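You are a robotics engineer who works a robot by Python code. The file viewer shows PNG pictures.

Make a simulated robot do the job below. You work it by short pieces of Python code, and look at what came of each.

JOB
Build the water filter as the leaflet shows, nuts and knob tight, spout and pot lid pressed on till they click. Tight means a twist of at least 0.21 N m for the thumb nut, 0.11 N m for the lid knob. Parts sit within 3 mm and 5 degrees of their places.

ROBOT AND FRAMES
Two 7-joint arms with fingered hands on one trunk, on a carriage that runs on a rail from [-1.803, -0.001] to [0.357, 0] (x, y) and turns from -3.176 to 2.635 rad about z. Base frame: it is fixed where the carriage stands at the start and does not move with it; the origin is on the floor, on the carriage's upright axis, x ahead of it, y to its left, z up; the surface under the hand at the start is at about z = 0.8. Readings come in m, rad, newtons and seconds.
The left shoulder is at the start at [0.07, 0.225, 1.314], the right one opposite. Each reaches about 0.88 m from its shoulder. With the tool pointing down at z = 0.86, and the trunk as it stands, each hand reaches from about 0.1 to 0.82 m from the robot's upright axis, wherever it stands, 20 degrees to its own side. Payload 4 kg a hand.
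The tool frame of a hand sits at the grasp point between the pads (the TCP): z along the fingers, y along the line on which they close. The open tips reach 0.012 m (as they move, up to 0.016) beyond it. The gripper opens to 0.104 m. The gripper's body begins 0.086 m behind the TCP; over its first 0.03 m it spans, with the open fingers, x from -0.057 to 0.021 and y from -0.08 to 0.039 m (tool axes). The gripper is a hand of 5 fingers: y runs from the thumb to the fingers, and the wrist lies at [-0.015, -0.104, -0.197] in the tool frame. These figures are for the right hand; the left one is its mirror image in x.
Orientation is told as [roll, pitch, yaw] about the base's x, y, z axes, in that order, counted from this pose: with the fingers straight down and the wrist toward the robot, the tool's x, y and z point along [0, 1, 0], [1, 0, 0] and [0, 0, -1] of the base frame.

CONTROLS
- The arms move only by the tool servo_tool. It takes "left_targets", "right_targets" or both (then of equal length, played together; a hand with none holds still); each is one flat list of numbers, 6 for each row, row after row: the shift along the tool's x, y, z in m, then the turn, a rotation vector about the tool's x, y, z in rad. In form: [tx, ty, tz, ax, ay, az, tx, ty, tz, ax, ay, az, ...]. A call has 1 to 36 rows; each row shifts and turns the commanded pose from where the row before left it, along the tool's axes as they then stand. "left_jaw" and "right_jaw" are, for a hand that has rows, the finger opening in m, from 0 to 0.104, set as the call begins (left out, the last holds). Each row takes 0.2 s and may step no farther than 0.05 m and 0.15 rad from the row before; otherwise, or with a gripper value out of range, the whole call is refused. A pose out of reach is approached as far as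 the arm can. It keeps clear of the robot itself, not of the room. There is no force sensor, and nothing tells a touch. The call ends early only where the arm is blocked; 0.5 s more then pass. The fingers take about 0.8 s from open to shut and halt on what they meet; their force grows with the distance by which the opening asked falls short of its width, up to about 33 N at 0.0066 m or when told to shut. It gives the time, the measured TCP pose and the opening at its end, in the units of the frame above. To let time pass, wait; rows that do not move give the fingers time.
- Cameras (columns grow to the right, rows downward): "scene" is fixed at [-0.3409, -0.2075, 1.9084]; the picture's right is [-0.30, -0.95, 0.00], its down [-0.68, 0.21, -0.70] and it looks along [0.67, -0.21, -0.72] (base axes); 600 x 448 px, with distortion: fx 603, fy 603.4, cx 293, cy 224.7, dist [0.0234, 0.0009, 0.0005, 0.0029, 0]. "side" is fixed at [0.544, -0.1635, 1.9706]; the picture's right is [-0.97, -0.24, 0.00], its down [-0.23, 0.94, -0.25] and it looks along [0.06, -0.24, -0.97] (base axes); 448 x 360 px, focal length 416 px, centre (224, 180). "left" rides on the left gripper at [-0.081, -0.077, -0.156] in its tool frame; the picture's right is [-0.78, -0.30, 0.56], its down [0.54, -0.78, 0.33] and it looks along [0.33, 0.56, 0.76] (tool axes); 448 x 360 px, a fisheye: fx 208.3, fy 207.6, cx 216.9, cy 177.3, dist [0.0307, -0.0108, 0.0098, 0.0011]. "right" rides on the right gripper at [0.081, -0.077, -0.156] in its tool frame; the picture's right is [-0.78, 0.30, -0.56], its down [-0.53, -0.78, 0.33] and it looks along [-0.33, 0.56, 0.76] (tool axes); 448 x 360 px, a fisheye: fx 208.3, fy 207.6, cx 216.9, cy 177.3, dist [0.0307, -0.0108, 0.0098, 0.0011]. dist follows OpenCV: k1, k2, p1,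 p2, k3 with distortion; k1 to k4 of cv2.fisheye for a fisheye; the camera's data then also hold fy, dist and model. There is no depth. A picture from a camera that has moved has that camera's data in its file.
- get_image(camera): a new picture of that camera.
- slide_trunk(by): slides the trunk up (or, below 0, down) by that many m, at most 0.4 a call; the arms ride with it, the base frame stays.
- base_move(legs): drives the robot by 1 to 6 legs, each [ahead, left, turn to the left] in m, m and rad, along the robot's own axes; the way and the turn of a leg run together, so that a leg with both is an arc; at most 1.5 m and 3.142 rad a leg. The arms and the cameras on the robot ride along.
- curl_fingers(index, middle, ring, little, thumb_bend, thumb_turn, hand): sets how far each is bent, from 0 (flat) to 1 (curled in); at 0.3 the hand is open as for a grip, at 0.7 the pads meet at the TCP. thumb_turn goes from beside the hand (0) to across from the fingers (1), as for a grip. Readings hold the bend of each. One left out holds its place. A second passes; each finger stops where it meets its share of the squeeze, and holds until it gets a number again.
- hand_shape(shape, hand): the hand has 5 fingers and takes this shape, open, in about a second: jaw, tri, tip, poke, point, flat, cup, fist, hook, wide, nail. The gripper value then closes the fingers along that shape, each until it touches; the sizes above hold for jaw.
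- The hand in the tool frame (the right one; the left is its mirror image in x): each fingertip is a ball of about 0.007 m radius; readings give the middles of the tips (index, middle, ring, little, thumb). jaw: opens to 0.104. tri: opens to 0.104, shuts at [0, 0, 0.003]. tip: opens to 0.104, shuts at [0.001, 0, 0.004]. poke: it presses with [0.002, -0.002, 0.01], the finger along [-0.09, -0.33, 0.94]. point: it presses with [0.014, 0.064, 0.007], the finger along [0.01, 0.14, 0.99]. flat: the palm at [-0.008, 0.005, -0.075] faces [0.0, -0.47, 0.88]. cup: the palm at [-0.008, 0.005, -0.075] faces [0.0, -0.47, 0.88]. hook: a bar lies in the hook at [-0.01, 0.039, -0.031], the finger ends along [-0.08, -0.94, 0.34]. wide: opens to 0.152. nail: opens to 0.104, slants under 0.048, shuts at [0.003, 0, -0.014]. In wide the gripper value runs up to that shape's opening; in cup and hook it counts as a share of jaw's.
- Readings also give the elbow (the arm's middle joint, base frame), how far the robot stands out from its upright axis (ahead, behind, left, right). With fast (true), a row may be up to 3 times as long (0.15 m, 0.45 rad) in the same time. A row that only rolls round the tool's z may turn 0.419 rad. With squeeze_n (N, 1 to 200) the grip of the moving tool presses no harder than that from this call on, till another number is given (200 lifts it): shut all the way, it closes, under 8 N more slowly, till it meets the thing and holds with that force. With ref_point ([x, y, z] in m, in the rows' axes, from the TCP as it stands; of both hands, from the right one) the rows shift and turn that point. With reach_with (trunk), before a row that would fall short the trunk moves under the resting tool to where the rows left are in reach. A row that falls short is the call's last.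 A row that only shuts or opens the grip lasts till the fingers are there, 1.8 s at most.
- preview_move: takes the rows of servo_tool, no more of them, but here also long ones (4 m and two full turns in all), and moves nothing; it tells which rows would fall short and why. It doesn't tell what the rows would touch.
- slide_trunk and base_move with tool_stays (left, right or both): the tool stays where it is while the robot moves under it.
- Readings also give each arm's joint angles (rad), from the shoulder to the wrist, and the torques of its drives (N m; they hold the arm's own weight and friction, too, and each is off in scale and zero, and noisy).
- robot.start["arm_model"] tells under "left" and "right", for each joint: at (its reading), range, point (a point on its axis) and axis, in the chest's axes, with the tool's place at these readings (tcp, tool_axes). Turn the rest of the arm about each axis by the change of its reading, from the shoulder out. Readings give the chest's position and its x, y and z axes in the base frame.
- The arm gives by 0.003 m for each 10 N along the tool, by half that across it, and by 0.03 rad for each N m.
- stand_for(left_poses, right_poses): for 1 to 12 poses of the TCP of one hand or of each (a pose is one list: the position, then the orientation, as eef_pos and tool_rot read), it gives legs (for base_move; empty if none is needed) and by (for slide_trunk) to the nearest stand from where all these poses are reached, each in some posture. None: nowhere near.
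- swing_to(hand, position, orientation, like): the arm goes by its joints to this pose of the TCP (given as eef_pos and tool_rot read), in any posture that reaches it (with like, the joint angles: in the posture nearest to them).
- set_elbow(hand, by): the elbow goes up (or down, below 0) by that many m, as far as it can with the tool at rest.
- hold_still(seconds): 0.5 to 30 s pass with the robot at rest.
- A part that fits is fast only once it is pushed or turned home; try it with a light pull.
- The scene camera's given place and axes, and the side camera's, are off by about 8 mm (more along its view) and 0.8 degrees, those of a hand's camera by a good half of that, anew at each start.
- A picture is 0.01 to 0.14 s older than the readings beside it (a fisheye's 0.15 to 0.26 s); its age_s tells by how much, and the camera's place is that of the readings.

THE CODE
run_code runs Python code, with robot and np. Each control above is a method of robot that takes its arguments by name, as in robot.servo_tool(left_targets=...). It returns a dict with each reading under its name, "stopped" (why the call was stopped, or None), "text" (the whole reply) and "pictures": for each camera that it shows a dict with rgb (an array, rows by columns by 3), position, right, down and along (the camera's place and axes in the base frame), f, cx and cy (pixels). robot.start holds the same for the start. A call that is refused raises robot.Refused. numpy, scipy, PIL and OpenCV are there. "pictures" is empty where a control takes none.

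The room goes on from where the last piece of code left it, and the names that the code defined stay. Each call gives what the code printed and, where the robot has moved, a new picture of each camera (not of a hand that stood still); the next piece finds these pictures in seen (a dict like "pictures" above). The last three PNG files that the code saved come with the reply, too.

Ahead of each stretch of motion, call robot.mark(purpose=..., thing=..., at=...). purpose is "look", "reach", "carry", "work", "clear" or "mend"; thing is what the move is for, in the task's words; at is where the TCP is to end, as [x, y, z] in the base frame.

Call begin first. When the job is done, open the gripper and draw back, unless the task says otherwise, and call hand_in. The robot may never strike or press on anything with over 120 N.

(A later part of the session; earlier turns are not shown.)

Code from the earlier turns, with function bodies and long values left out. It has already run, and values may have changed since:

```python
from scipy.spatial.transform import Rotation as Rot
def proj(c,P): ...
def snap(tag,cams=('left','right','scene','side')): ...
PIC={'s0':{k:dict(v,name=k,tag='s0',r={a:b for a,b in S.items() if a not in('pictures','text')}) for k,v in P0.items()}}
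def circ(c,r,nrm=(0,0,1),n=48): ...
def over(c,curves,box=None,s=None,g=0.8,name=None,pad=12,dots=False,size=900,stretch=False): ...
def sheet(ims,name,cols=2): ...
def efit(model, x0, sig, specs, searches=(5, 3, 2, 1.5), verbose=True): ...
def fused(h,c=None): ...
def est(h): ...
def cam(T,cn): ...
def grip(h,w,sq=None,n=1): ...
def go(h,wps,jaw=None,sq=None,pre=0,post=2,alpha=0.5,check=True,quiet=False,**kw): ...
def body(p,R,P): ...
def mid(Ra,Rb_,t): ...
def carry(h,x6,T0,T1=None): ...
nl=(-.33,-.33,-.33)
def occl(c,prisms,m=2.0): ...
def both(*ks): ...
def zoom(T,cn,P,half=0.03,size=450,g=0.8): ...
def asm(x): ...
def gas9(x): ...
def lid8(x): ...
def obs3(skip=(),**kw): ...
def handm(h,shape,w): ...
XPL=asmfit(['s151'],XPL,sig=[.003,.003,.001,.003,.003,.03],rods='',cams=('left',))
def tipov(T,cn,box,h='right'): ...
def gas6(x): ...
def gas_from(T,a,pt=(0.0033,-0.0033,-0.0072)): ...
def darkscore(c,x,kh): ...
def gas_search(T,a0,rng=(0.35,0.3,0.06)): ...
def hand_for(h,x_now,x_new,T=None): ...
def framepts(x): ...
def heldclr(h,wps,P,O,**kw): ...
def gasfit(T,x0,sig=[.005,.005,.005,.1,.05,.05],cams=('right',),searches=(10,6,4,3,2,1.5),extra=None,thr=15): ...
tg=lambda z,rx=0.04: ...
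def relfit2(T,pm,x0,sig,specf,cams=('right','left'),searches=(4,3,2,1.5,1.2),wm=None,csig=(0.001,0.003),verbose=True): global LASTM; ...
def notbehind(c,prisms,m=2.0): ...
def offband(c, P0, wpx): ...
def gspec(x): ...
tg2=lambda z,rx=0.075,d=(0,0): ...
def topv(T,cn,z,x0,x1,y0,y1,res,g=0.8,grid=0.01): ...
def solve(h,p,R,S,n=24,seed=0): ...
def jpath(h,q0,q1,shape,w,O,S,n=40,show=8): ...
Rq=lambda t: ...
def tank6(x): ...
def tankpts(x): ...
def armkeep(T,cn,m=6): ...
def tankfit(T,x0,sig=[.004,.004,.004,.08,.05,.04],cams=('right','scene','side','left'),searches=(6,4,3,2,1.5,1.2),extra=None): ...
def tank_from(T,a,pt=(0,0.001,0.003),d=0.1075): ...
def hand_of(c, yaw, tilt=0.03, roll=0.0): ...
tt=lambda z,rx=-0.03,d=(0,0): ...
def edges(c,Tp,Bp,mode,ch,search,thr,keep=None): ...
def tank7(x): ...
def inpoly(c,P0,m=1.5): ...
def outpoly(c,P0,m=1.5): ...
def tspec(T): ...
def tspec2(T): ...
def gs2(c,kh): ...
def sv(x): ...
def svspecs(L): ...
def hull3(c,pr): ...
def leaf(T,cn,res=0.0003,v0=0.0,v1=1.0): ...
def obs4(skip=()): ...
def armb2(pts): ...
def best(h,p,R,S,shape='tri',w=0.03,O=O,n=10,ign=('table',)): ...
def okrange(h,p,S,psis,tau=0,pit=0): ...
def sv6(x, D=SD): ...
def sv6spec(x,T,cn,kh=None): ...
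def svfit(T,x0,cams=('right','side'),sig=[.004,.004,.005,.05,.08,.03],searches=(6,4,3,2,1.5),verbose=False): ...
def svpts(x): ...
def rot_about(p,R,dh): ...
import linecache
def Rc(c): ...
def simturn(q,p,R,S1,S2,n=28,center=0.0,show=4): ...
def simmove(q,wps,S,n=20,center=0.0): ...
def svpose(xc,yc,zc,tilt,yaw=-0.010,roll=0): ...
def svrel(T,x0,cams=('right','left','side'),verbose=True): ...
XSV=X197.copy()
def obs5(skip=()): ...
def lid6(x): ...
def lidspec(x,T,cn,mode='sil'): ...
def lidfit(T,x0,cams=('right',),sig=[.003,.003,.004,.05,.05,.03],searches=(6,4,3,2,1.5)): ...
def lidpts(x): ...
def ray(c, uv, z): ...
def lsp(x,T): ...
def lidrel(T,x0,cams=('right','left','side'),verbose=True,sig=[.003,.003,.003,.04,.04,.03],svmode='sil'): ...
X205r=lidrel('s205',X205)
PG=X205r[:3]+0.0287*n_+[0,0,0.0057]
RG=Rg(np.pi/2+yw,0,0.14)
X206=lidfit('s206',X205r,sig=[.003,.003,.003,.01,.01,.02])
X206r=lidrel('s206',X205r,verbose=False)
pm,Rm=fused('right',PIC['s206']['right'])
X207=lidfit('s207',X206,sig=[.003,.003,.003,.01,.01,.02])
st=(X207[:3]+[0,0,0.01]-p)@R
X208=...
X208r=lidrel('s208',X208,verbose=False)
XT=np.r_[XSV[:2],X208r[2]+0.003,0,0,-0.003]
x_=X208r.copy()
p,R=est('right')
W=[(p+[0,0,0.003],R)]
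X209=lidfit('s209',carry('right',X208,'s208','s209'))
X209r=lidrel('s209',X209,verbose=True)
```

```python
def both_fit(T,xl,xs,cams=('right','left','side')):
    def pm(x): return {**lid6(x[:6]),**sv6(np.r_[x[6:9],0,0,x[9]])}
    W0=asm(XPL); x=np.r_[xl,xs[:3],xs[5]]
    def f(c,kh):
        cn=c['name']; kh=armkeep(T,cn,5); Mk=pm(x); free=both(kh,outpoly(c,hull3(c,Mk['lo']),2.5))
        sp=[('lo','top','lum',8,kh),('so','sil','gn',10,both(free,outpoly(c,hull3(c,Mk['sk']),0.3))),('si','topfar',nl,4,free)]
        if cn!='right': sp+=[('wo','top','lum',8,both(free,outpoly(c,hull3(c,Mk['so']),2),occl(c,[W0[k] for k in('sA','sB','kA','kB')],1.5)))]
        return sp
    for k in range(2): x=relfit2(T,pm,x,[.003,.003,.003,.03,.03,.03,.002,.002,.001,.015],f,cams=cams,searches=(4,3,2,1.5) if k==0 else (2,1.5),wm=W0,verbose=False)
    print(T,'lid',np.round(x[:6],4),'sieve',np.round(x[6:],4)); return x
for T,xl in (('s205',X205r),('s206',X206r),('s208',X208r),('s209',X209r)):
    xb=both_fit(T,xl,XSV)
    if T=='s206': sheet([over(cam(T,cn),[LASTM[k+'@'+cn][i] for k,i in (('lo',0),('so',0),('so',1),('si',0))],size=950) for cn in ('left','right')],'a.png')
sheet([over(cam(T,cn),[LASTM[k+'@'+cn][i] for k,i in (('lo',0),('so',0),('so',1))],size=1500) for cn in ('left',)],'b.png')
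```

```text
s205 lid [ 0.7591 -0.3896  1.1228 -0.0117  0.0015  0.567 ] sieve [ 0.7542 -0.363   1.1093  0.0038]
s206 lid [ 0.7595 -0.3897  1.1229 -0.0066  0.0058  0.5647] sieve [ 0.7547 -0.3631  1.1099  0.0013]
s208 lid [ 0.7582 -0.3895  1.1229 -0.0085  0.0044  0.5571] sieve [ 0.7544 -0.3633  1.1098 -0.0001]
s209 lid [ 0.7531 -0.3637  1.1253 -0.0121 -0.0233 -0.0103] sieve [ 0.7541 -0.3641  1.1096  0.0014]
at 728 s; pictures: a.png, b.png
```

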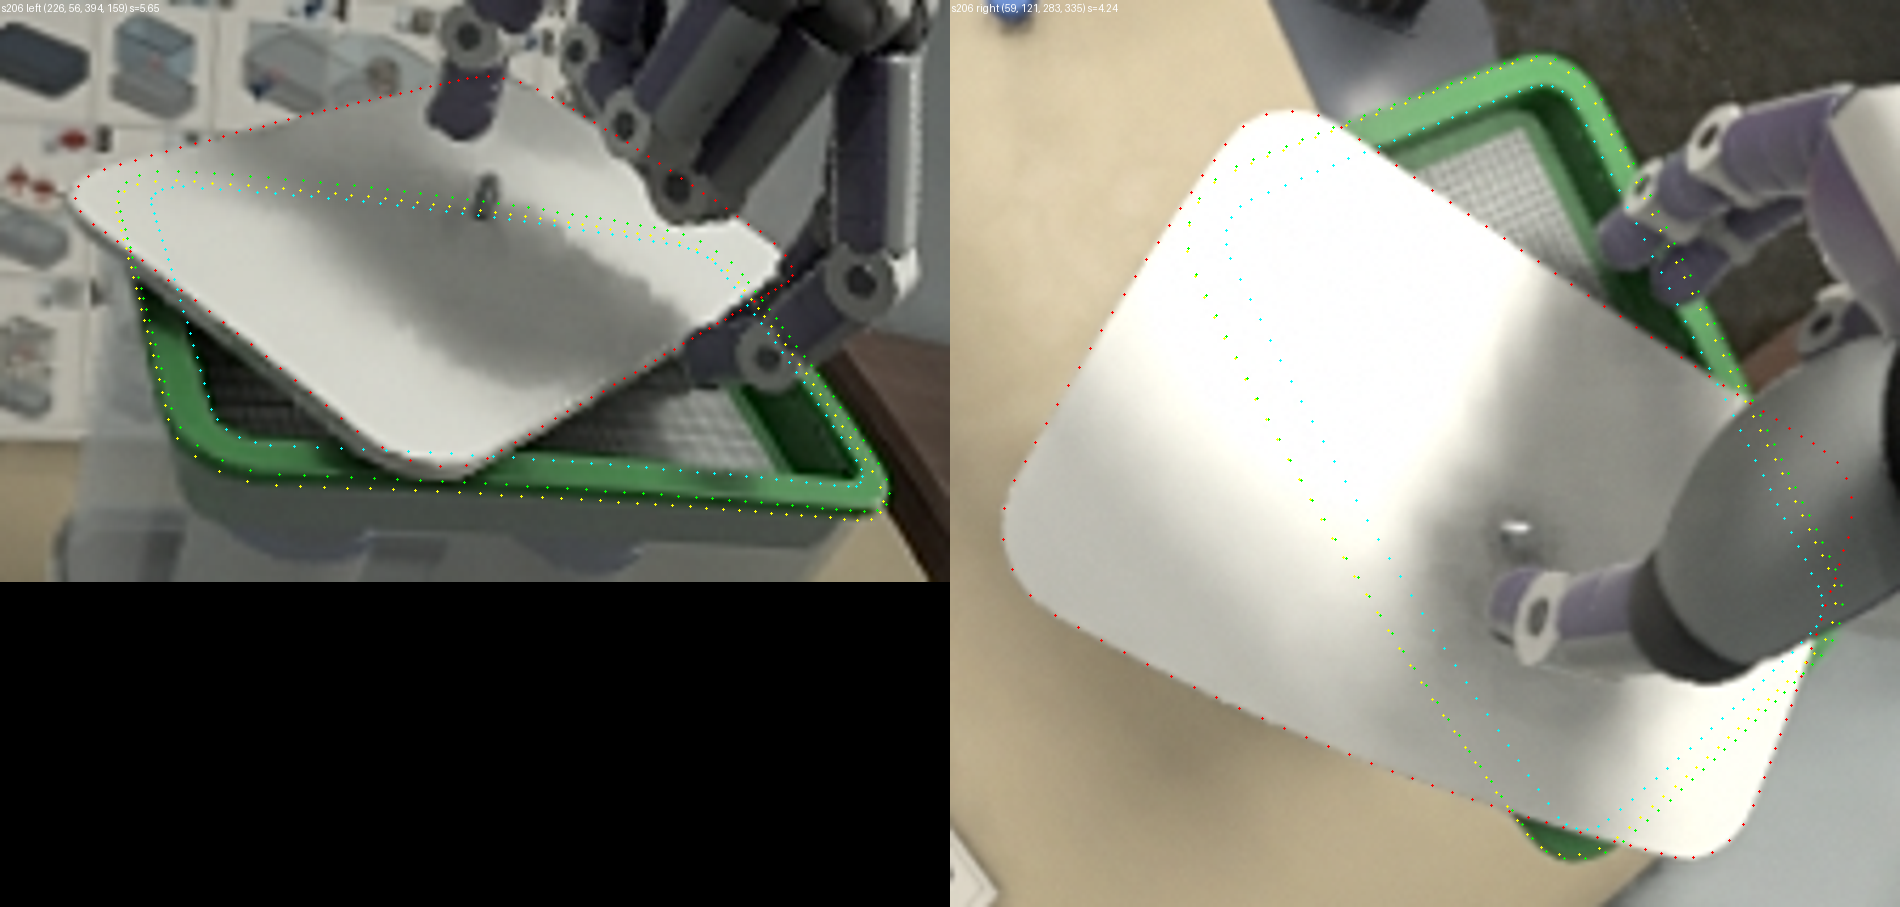

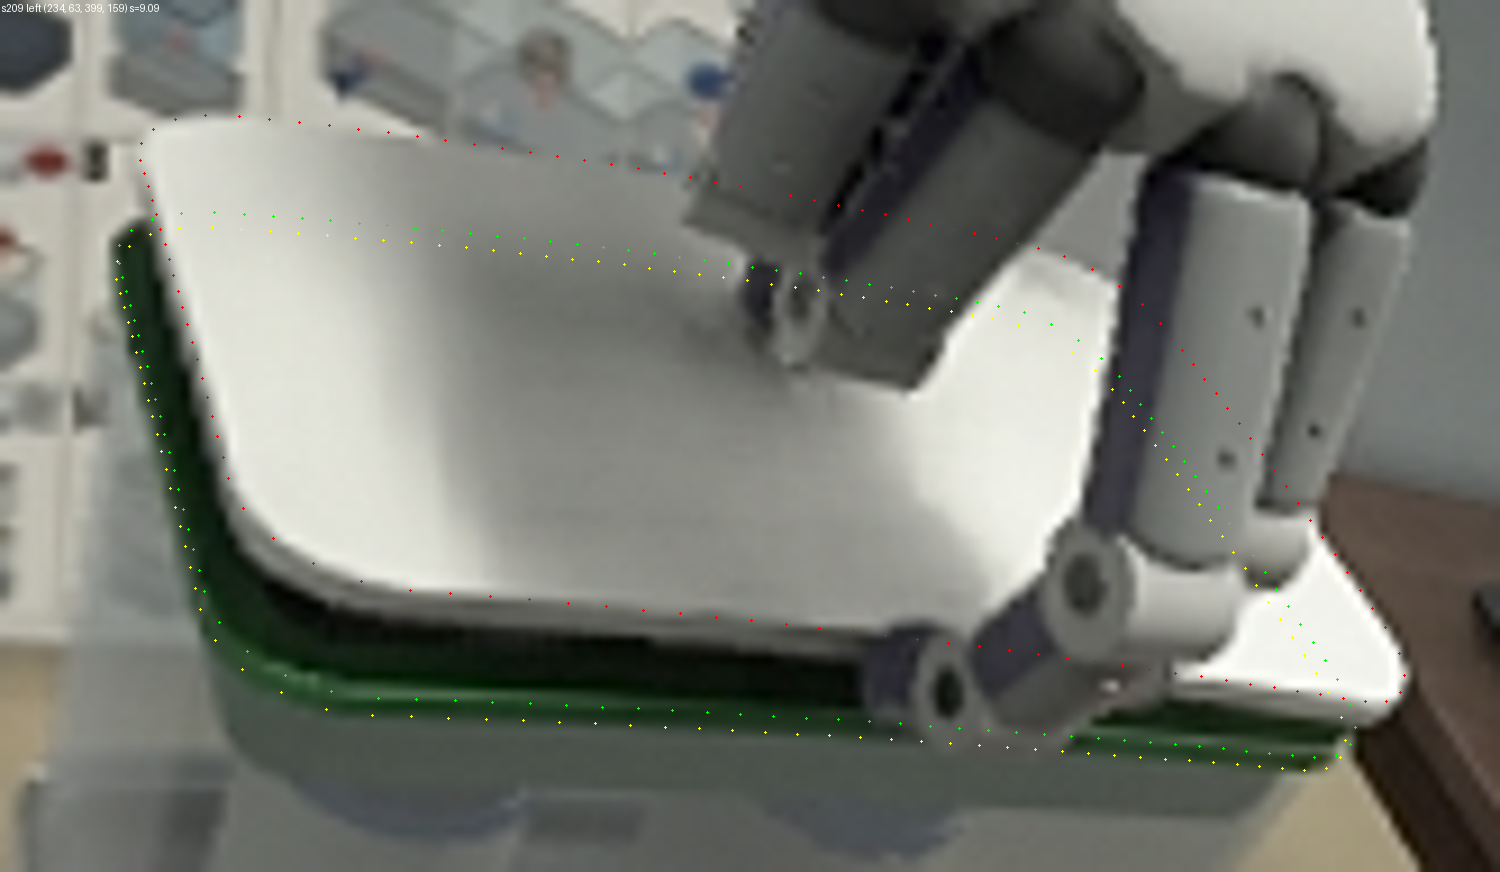

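```python
XT=np.r_[0.7545,-0.3634,X209r[2]-0.0005,-0.004,-0.012,0.0005]
p1,R1=hand_for('right',X209r,XT,'s209')
go('right',[(p1,R1),(p1+[0,0,-0.0085],R1)],post=3,alpha=0,v=0.003,w=0.015,blend=0.001)
snap('s210'); X210=lidfit('s210',carry('right',X209,'s209','s210'))
X210r=lidrel('s210',X210,verbose=False)
sheet([zoom('s210',cn,[0.7545,-0.3635,1.115],0.12,800) for cn in ('left','scene')],'a.png')
```

```text
right 9 rows; at [ 0.7551 -0.3354  1.1226] err mm [-1.9  1.1 -0.5] rot [-3. -0.  2.] w 0.0581 q [1.475, 0.216, -1.449, 1.248, 1.948, -1.517, -1.312] elb [0.463, -0.4793, 1.3144] tq [19.65, -0.92, 8.13, 0.88, 0.69, 0.18, 0.21]
s210 [ 0.7539 -0.3642  1.1172  0.0039 -0.0065  0.0085] stud top [ 0.0019 -0.0291 -0.0007] edge top [0.0011 0.0308 0.0011] [[0.0077, 0.0363, 0.0041], [-0.0093, 0.0373, 0.0041], [-0.0001, -0.0353, 0.0029]] 0.0581
s210 [ 0.7546 -0.3635  1.1164] normal [-0.005  0.004  1.   ] yaw 0.008 rel sieve mm [-0.1 -0.2  6.8]
at 730 s; pictures: scene, right, side, a.png
```

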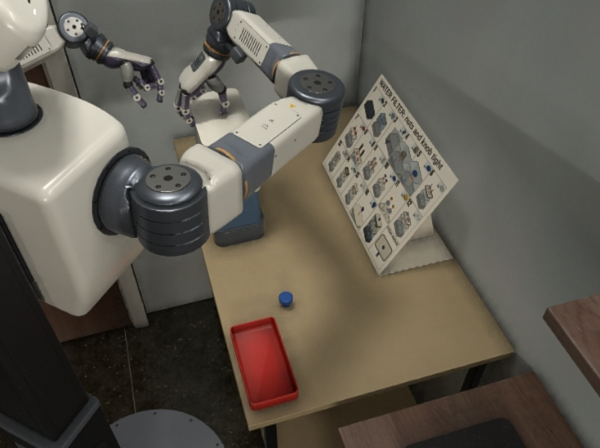

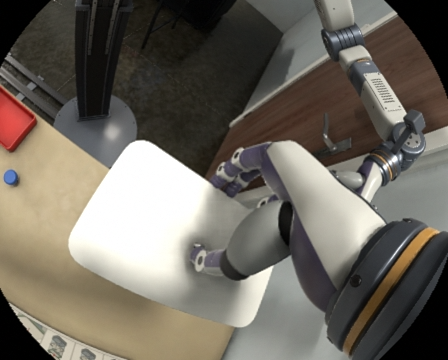

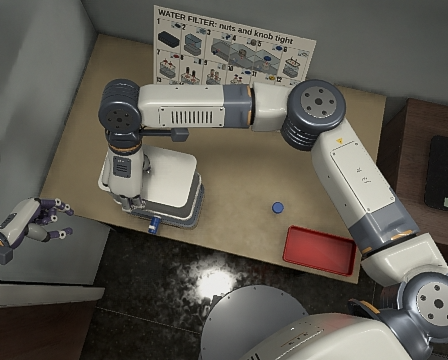

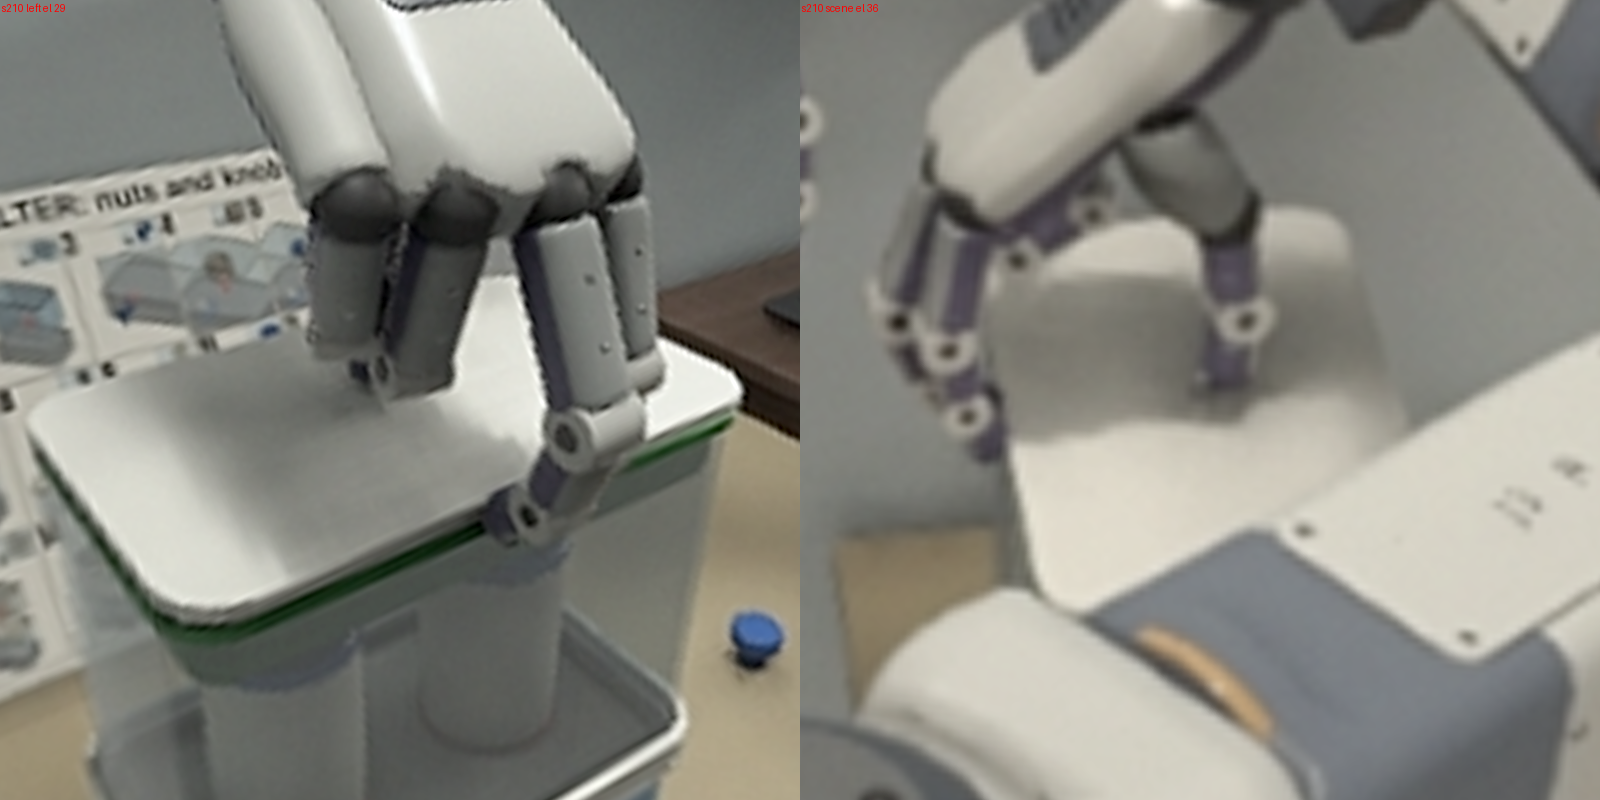

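```python
p,R=est('right')
go('right',[(p+[0,0,-0.0017],R)],post=1,alpha=0,v=0.003)
robot.mark(purpose='clear',thing='lid',at=[float(p[0]),float(p[1]),1.15])
grip('right',0.072,n=3)
snap('s211'); X211r=lidrel('s211',X210r-[0,0,0.002,0,0,0],verbose=False)
PK=np.array([0.443,-0.419,0.815])
cand=[]
for T in PIC:
    for cn in ('left','right'):
        if cn in PIC[T]:
            try: c_=cam(T,cn)
            except Exception as e: continue
            d=PK-c_['position']; L=np.linalg.norm(d); ca=d@c_['along']/L
            if ca>0.6 and armkeep(T,cn,6)(PK[None],proj(c_,PK[None]))[0]: cand.append((round(float(L),3),T,cn,round(float(ca),2),int(np.degrees(np.arcsin(-d[2]/L)))))
cand=sorted(cand); print(cand[:30])
sel=[];last=None
for L,T,cn,ca,el in cand:
    if last is None or abs(L-last)>0.006: sel.append((T,cn)); last=L
    if len(sel)==12: break
sheet([zoom(T,cn,PK,0.03,480) for T,cn in sel],'a.png',cols=4)
zoom('s211','left',[0.7545,-0.3635,1.11],0.12,1000).save('b.png')
```

```text
right 3 rows; at [ 0.7559 -0.3353  1.1213] err mm [-1.   1.2 -0.1] rot [-2. -1.  2.] w 0.0581 q [1.471, 0.215, -1.449, 1.246, 1.946, -1.515, -1.312] elb [0.4614, -0.477, 1.3137] tq [18.28, -1.49, 7.51, 0.85, 0.44, 0.16, 0.2]
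right grip w 0.072 tips [[0.0082, 0.0426, 0.004], [-0.0092, 0.0431, 0.0038], [-0.0249, -0.0068, -0.0562], [-0.0355, -0.0076, -0.0629], [-0.0008, -0.0441, 0.0032]] bend [0.42, 0.42, 0.96, 0.97, 0.43, 0.99] pos [0.7566, -0.3354, 1.1205] None
s211 [ 0.7549 -0.3632  1.1156] normal [0.005 0.005 1.   ] yaw 0.007 rel sieve mm [0.3 0.1 6.1]
[(0.179, 's152', 'right', 0.6, 68), (0.179, 's153', 'right', 0.6, 68), (0.179, 's154', 'right', 0.6, 68), (0.205, 's151', 'right', 0.64, 71), (0.207, 's78', 'right', 0.86, 79), (0.218, 's164', 'right', 0.75, 42), (0.24, 's77', 'right', 0.85, 81), (0.254, 's165', 'right', 0.99, 42), (0.265, 's166', 'right', 0.99, 46), (0.268, 's96', 'right', 0.71, 36), (0.272, 's94', 'right', 0.72, 37), (0.371, 's33', 'right', 0.78, 50), (0.371, 's34', 'right', 0.78, 50), (0.371, 's35', 'right', 0.78, 50), (0.371, 's36', 'right', 0.78, 51), (0.371, 's37', 'right', 0.78, 51), (0.371, 's38', 'right', 0.78, 51), (0.371, 's39', 'right', 0.78, 51), (0.371, 's40', 'right', 0.78, 51), (0.371, 's41', 'right', 0.78, 51), (0.371, 's42', 'right', 0.78, 51), (0.371, 's43', 'right', 0.78, 51), (0.371, 's44', 'right', 0.78, 51), (0.371, 's45', 'right', 0.78, 51), (0.371, 's46', 'right', 0.78, 50), (0.372, 's47', 'right', 0.78, 50), (0.372, 's48', 'right', 0.78, 51), (0.372, 's49', 'right', 0.78, 51), (0.372, 's50', 'right', 0.78, 51), (0.372, 's51', 'right', 0.78, 51)]
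at 733 s; pictures: scene, right, side, a.png, b.png
```

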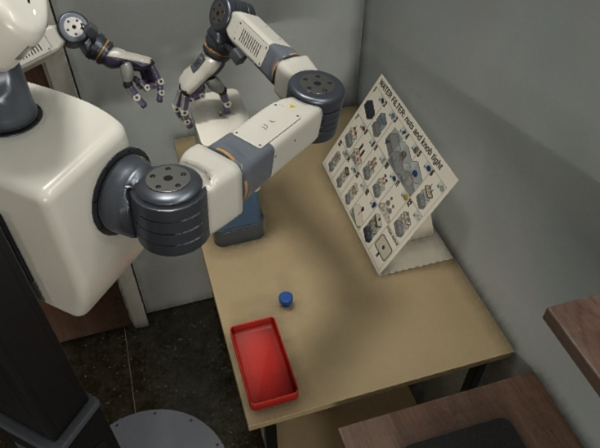

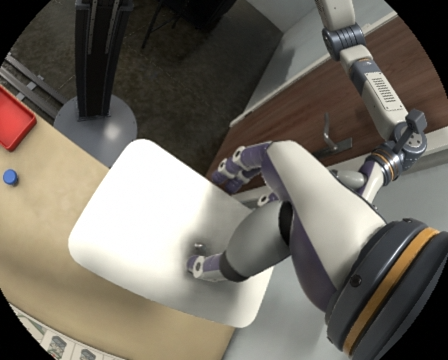

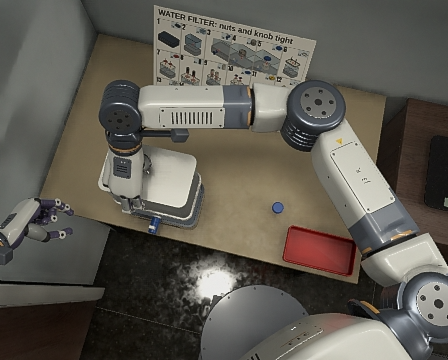

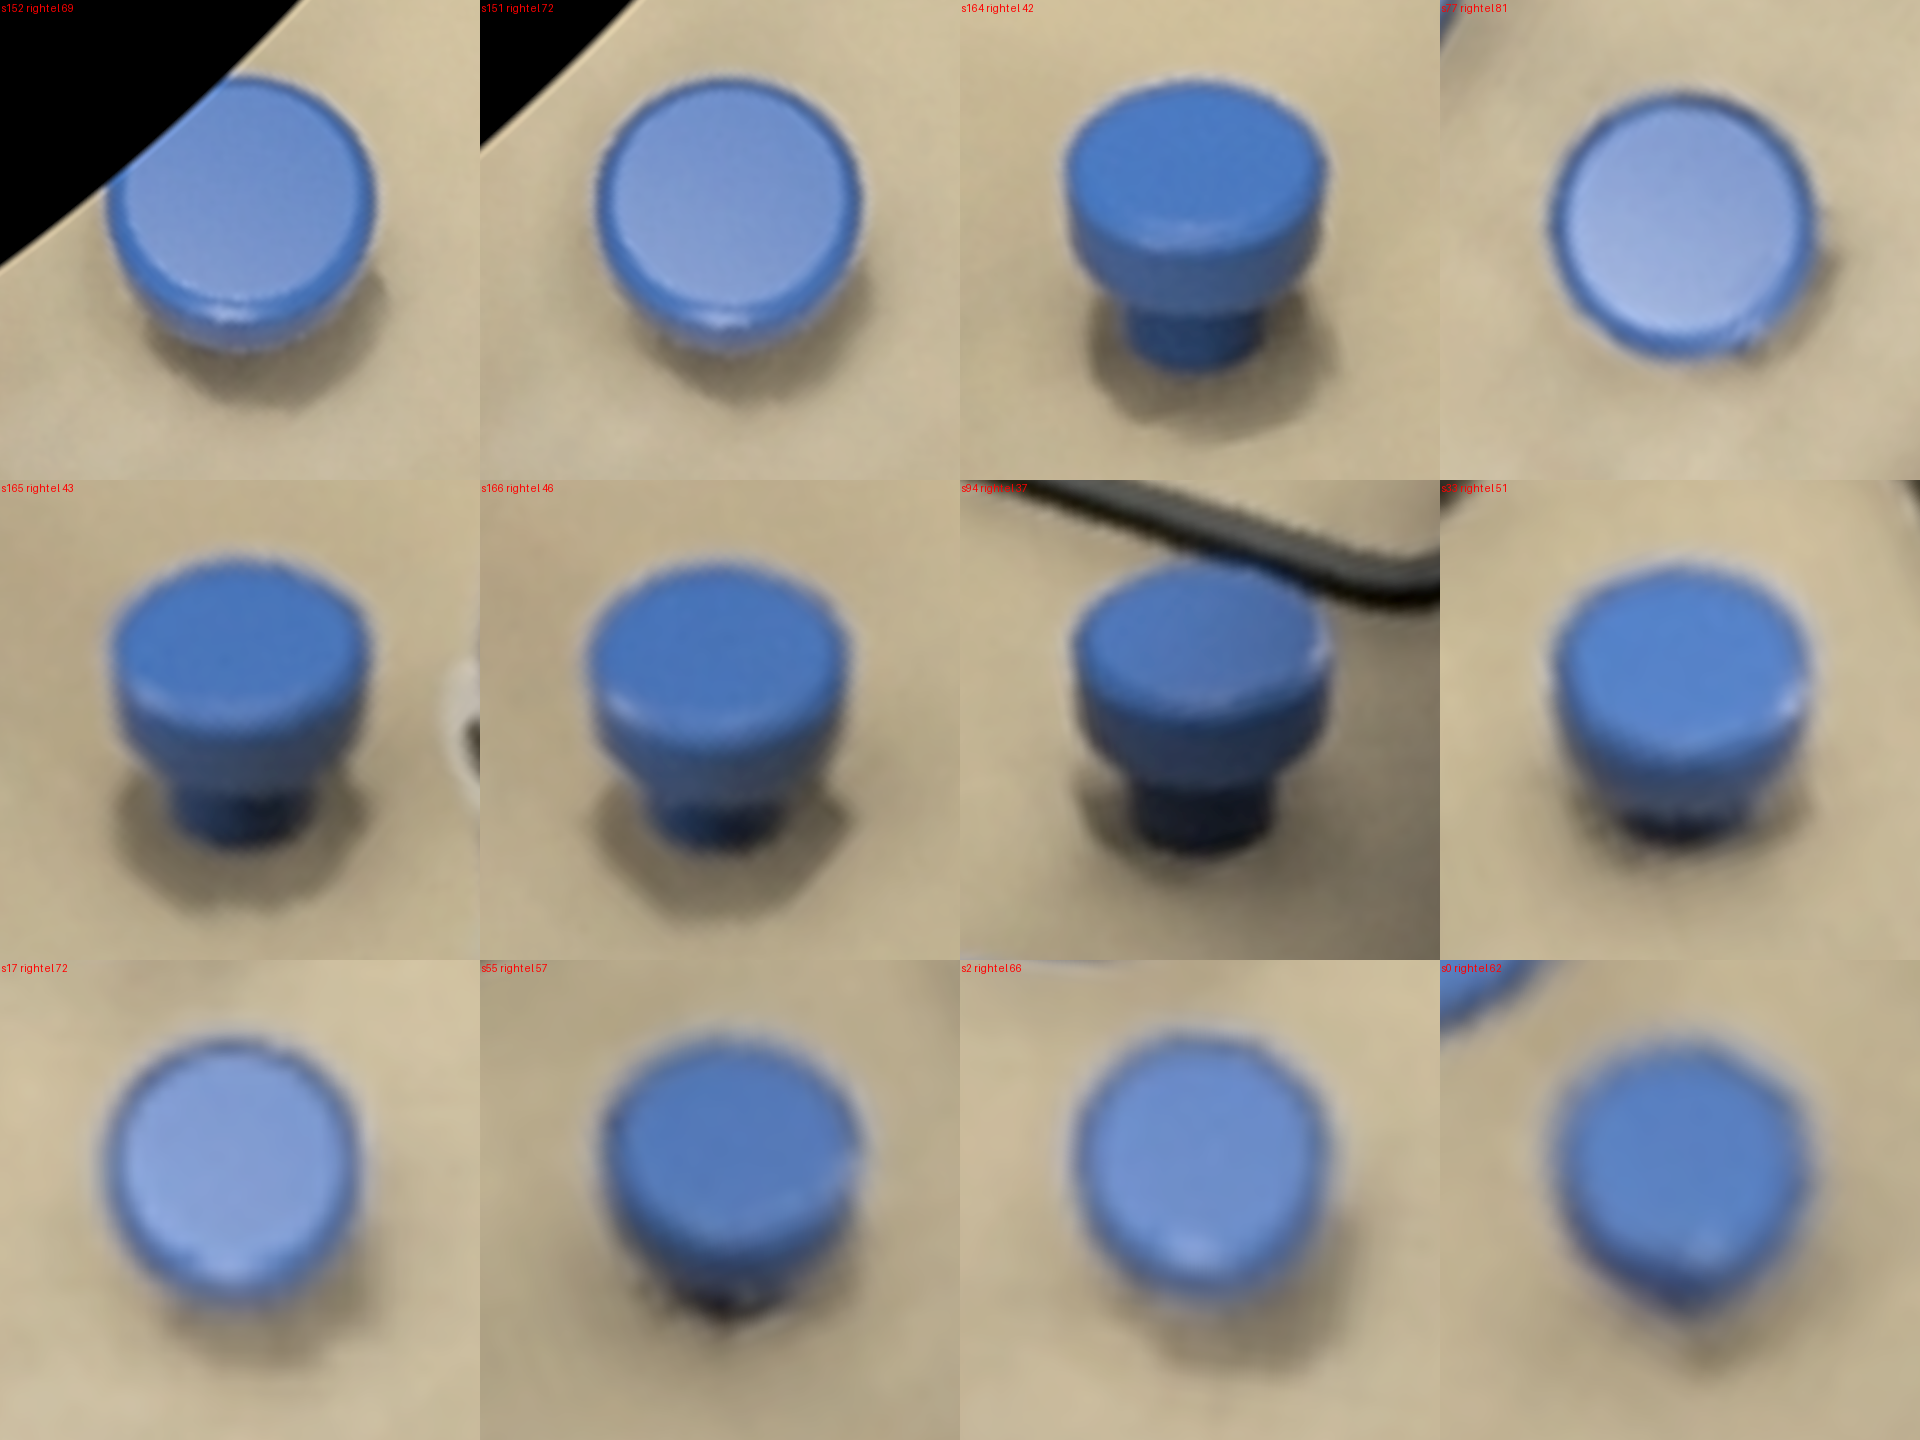

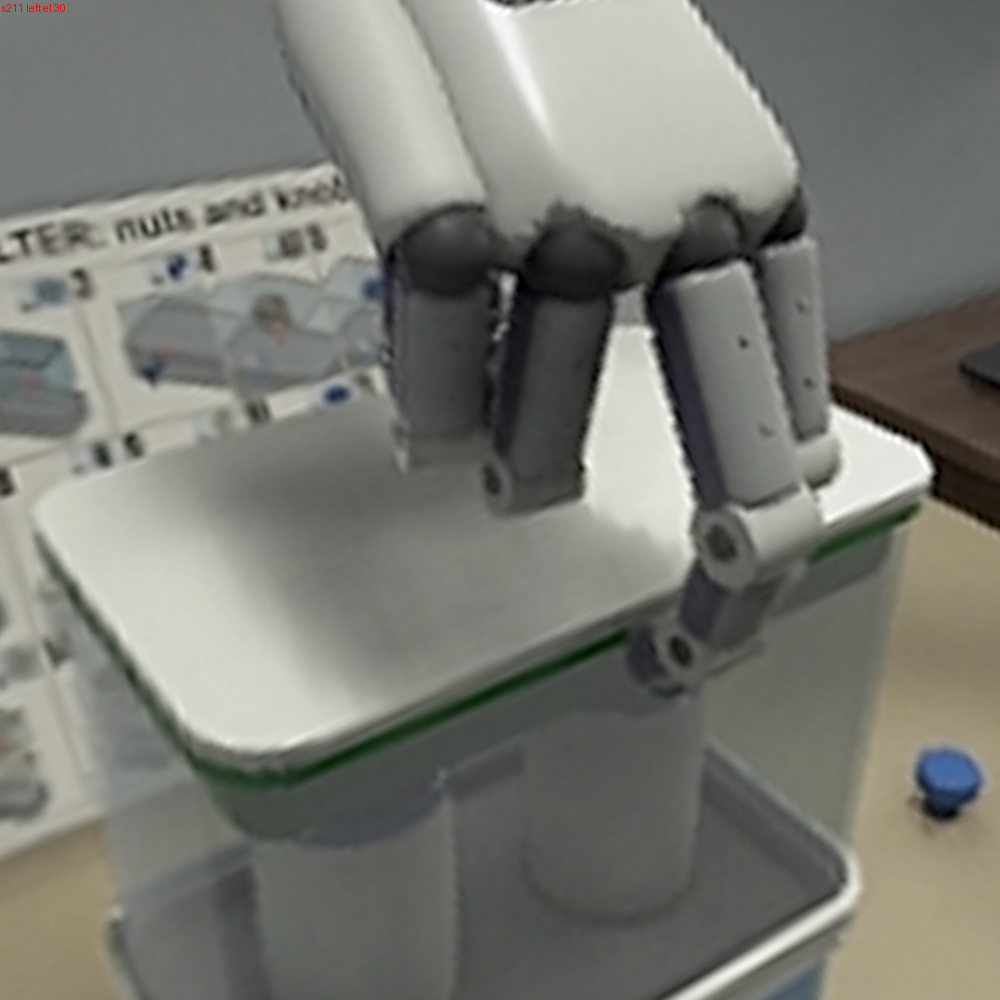

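```python
def knob(x): # base centre xyz, tilt x,y, r head top, r head bottom, r stem, H, stem height
    R=Rot.from_rotvec([x[3],x[4],0]).as_matrix(); o=np.array(x[:3]); rt,rb,rs,H,hs=x[5:10] if len(x)>5 else KD
    b=lambda z,r:body(o,R,circ((0,0,z),r))
    return {'kh':(b(H-0.001,rt),b(hs,rb)),'ks':(b(hs,rs),b(0,rs))}
def kspec(x,T,cn,kh=None):
    c=cam(T,cn); kh=kh or armkeep(T,cn,2); M=knob(x)
    return [(c,'kh','sil','bn',8,both(kh,outpoly(c,hull3(c,M['ks']),0.5))),(c,'ks','sil','bn',6,both(kh,outpoly(c,hull3(c,M['kh']),1.0)))]
x=np.r_[0.443,-0.419,0.8015,0,0,0.016,0.0155,0.009,0.0245,0.012]
for k in range(2):
    sp=[]
    for T,cn in (('s164','right'),('s165','right'),('s166','right'),('s94','right'),('s151','right'),('s77','right'),('s33','right'),('s211','left'),('s211','right')): sp+=kspec(x,T,cn)
    x=efit(knob,x,[.002,.002,.0003,0,0,.001,.001,.001,.002,.002],sp,searches=(3,2,1.5),verbose=k==1)
KD=x[5:10].copy(); XK=x[:5].copy()
M=knob(x); sheet([over(cam(T,'right'),[M['kh'][0],M['kh'][1],M['ks'][1]],size=600) for T in ('s164','s165','s94')],'a.png',cols=3)
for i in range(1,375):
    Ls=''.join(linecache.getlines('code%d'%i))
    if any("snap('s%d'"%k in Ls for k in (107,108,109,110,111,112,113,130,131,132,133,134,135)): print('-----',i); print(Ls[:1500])
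```

```text
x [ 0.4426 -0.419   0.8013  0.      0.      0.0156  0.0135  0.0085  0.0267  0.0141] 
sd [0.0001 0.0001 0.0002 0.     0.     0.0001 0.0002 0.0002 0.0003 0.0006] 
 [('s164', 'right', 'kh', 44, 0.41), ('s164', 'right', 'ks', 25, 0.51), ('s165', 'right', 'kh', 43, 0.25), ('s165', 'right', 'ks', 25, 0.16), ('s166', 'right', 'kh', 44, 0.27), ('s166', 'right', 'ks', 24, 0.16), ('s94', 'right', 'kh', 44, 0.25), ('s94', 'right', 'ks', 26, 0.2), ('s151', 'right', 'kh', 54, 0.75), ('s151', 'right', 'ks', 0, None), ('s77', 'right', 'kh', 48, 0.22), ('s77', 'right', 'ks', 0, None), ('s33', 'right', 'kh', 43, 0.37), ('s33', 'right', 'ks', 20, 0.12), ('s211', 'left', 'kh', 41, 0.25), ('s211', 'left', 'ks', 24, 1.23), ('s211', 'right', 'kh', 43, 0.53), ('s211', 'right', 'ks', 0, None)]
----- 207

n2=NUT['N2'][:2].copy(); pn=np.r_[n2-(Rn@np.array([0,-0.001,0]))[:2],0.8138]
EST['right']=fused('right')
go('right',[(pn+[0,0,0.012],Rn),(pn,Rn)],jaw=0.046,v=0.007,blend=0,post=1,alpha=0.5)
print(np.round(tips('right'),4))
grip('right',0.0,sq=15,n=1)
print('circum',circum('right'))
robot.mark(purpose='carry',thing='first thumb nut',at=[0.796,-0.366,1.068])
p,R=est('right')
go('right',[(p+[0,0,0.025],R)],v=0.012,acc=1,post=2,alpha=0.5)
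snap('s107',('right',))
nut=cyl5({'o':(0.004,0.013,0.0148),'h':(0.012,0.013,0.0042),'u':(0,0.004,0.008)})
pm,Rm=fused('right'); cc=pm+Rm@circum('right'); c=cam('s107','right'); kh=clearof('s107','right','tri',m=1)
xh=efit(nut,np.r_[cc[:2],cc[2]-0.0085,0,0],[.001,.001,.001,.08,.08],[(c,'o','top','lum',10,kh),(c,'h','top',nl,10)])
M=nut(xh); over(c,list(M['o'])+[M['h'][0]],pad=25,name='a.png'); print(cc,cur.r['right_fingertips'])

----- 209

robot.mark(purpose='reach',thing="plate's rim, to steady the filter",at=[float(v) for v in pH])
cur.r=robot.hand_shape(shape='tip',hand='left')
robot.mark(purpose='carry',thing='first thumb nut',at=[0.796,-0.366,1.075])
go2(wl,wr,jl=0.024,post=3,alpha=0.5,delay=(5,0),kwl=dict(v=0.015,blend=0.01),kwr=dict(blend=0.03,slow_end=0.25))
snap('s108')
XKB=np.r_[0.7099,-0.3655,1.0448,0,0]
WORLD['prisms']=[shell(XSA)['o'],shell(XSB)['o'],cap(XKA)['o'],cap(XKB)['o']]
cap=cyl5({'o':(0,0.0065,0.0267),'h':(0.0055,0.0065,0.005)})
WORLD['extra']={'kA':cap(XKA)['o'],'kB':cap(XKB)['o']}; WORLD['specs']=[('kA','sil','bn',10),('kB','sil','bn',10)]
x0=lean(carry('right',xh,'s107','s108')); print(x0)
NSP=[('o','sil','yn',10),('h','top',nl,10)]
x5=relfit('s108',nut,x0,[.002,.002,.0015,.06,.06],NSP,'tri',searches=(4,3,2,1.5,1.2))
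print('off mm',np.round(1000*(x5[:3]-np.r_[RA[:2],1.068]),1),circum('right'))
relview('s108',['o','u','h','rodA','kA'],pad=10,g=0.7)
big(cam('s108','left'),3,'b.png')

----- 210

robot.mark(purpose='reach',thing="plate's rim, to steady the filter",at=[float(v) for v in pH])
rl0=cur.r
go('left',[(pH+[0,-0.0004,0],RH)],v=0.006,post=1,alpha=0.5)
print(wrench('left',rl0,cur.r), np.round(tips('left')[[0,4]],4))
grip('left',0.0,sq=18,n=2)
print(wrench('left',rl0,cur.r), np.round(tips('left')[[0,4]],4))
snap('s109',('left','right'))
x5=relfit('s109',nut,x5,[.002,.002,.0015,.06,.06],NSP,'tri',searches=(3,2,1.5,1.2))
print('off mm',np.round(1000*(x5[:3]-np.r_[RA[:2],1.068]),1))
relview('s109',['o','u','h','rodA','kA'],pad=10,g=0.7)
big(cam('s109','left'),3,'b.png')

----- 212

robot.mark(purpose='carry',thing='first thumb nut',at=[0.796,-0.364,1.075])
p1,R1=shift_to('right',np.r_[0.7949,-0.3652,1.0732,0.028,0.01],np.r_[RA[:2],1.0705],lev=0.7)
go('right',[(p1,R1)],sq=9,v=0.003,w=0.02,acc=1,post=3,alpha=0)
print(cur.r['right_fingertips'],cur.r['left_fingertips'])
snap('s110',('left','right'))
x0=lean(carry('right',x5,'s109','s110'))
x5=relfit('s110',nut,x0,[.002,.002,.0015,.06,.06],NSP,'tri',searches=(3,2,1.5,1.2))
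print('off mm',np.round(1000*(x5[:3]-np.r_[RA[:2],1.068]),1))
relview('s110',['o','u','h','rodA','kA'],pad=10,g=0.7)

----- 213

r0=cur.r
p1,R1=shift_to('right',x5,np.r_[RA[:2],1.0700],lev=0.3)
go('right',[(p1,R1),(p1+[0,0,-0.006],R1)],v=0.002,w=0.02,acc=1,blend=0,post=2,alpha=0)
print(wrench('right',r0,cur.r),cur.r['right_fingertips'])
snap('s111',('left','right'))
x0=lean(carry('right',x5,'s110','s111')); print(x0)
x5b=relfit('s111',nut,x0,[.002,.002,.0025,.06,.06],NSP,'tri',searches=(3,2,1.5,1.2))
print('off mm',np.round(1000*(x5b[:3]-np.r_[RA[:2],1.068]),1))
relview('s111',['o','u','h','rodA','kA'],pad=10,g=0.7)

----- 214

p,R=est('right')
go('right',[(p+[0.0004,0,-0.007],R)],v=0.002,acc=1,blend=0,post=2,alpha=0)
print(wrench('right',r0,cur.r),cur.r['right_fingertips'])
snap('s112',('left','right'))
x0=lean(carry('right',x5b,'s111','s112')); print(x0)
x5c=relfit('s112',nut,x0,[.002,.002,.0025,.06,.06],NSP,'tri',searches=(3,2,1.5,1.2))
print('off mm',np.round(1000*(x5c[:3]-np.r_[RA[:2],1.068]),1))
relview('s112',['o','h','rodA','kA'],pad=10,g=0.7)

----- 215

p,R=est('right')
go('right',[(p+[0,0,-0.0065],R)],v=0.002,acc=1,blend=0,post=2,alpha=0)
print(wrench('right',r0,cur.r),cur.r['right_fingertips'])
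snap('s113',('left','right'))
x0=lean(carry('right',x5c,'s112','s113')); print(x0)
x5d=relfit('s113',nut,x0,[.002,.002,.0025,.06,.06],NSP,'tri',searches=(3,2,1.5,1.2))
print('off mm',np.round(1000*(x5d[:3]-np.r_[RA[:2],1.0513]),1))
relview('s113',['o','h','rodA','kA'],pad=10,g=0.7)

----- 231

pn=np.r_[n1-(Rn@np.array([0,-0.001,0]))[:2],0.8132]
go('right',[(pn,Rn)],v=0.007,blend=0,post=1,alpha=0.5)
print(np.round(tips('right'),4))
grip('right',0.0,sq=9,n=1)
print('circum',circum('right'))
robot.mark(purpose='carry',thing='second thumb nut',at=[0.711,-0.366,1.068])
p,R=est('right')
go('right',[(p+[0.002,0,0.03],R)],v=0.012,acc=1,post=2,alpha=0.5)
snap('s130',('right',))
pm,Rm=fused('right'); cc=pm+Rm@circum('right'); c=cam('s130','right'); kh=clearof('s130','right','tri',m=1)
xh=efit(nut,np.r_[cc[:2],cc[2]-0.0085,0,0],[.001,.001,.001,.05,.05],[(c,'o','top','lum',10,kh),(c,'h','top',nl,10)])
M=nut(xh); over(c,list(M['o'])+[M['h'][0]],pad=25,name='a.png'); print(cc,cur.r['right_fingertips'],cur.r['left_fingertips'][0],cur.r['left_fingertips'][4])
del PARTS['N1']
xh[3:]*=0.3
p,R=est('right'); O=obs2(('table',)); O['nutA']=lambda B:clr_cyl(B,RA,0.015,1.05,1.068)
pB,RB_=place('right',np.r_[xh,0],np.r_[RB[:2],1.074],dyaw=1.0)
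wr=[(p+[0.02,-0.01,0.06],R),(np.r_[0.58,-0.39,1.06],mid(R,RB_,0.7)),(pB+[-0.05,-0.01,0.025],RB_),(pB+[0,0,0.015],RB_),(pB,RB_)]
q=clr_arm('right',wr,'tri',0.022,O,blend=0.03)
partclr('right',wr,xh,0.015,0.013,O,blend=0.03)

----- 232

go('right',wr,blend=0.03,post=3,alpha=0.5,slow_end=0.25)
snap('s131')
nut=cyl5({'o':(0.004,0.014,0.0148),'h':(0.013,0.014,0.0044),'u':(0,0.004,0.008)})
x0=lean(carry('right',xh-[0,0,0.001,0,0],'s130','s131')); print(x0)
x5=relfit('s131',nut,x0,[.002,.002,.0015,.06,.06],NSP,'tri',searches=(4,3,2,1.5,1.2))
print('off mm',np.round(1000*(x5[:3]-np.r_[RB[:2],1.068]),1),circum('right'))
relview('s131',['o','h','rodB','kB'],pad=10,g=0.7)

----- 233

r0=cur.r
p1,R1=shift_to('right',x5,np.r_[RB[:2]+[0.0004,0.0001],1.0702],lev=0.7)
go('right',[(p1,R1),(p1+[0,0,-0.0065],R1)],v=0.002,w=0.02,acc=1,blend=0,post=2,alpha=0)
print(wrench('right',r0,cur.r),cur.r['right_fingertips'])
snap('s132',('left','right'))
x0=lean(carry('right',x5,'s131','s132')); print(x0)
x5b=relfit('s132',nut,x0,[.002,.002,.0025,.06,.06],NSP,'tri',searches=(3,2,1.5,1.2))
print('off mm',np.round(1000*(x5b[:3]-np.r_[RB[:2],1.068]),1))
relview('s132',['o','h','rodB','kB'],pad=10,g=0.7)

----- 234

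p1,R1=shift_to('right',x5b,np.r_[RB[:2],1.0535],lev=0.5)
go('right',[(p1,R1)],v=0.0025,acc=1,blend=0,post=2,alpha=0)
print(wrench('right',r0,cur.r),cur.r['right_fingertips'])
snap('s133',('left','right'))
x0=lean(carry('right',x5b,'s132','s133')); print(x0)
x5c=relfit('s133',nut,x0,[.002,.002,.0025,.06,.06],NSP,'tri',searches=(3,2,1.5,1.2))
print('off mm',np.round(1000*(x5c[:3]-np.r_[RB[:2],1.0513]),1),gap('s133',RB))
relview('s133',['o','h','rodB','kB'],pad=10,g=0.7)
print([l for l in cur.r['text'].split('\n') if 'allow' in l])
at 733 s; pictures: a.png
```

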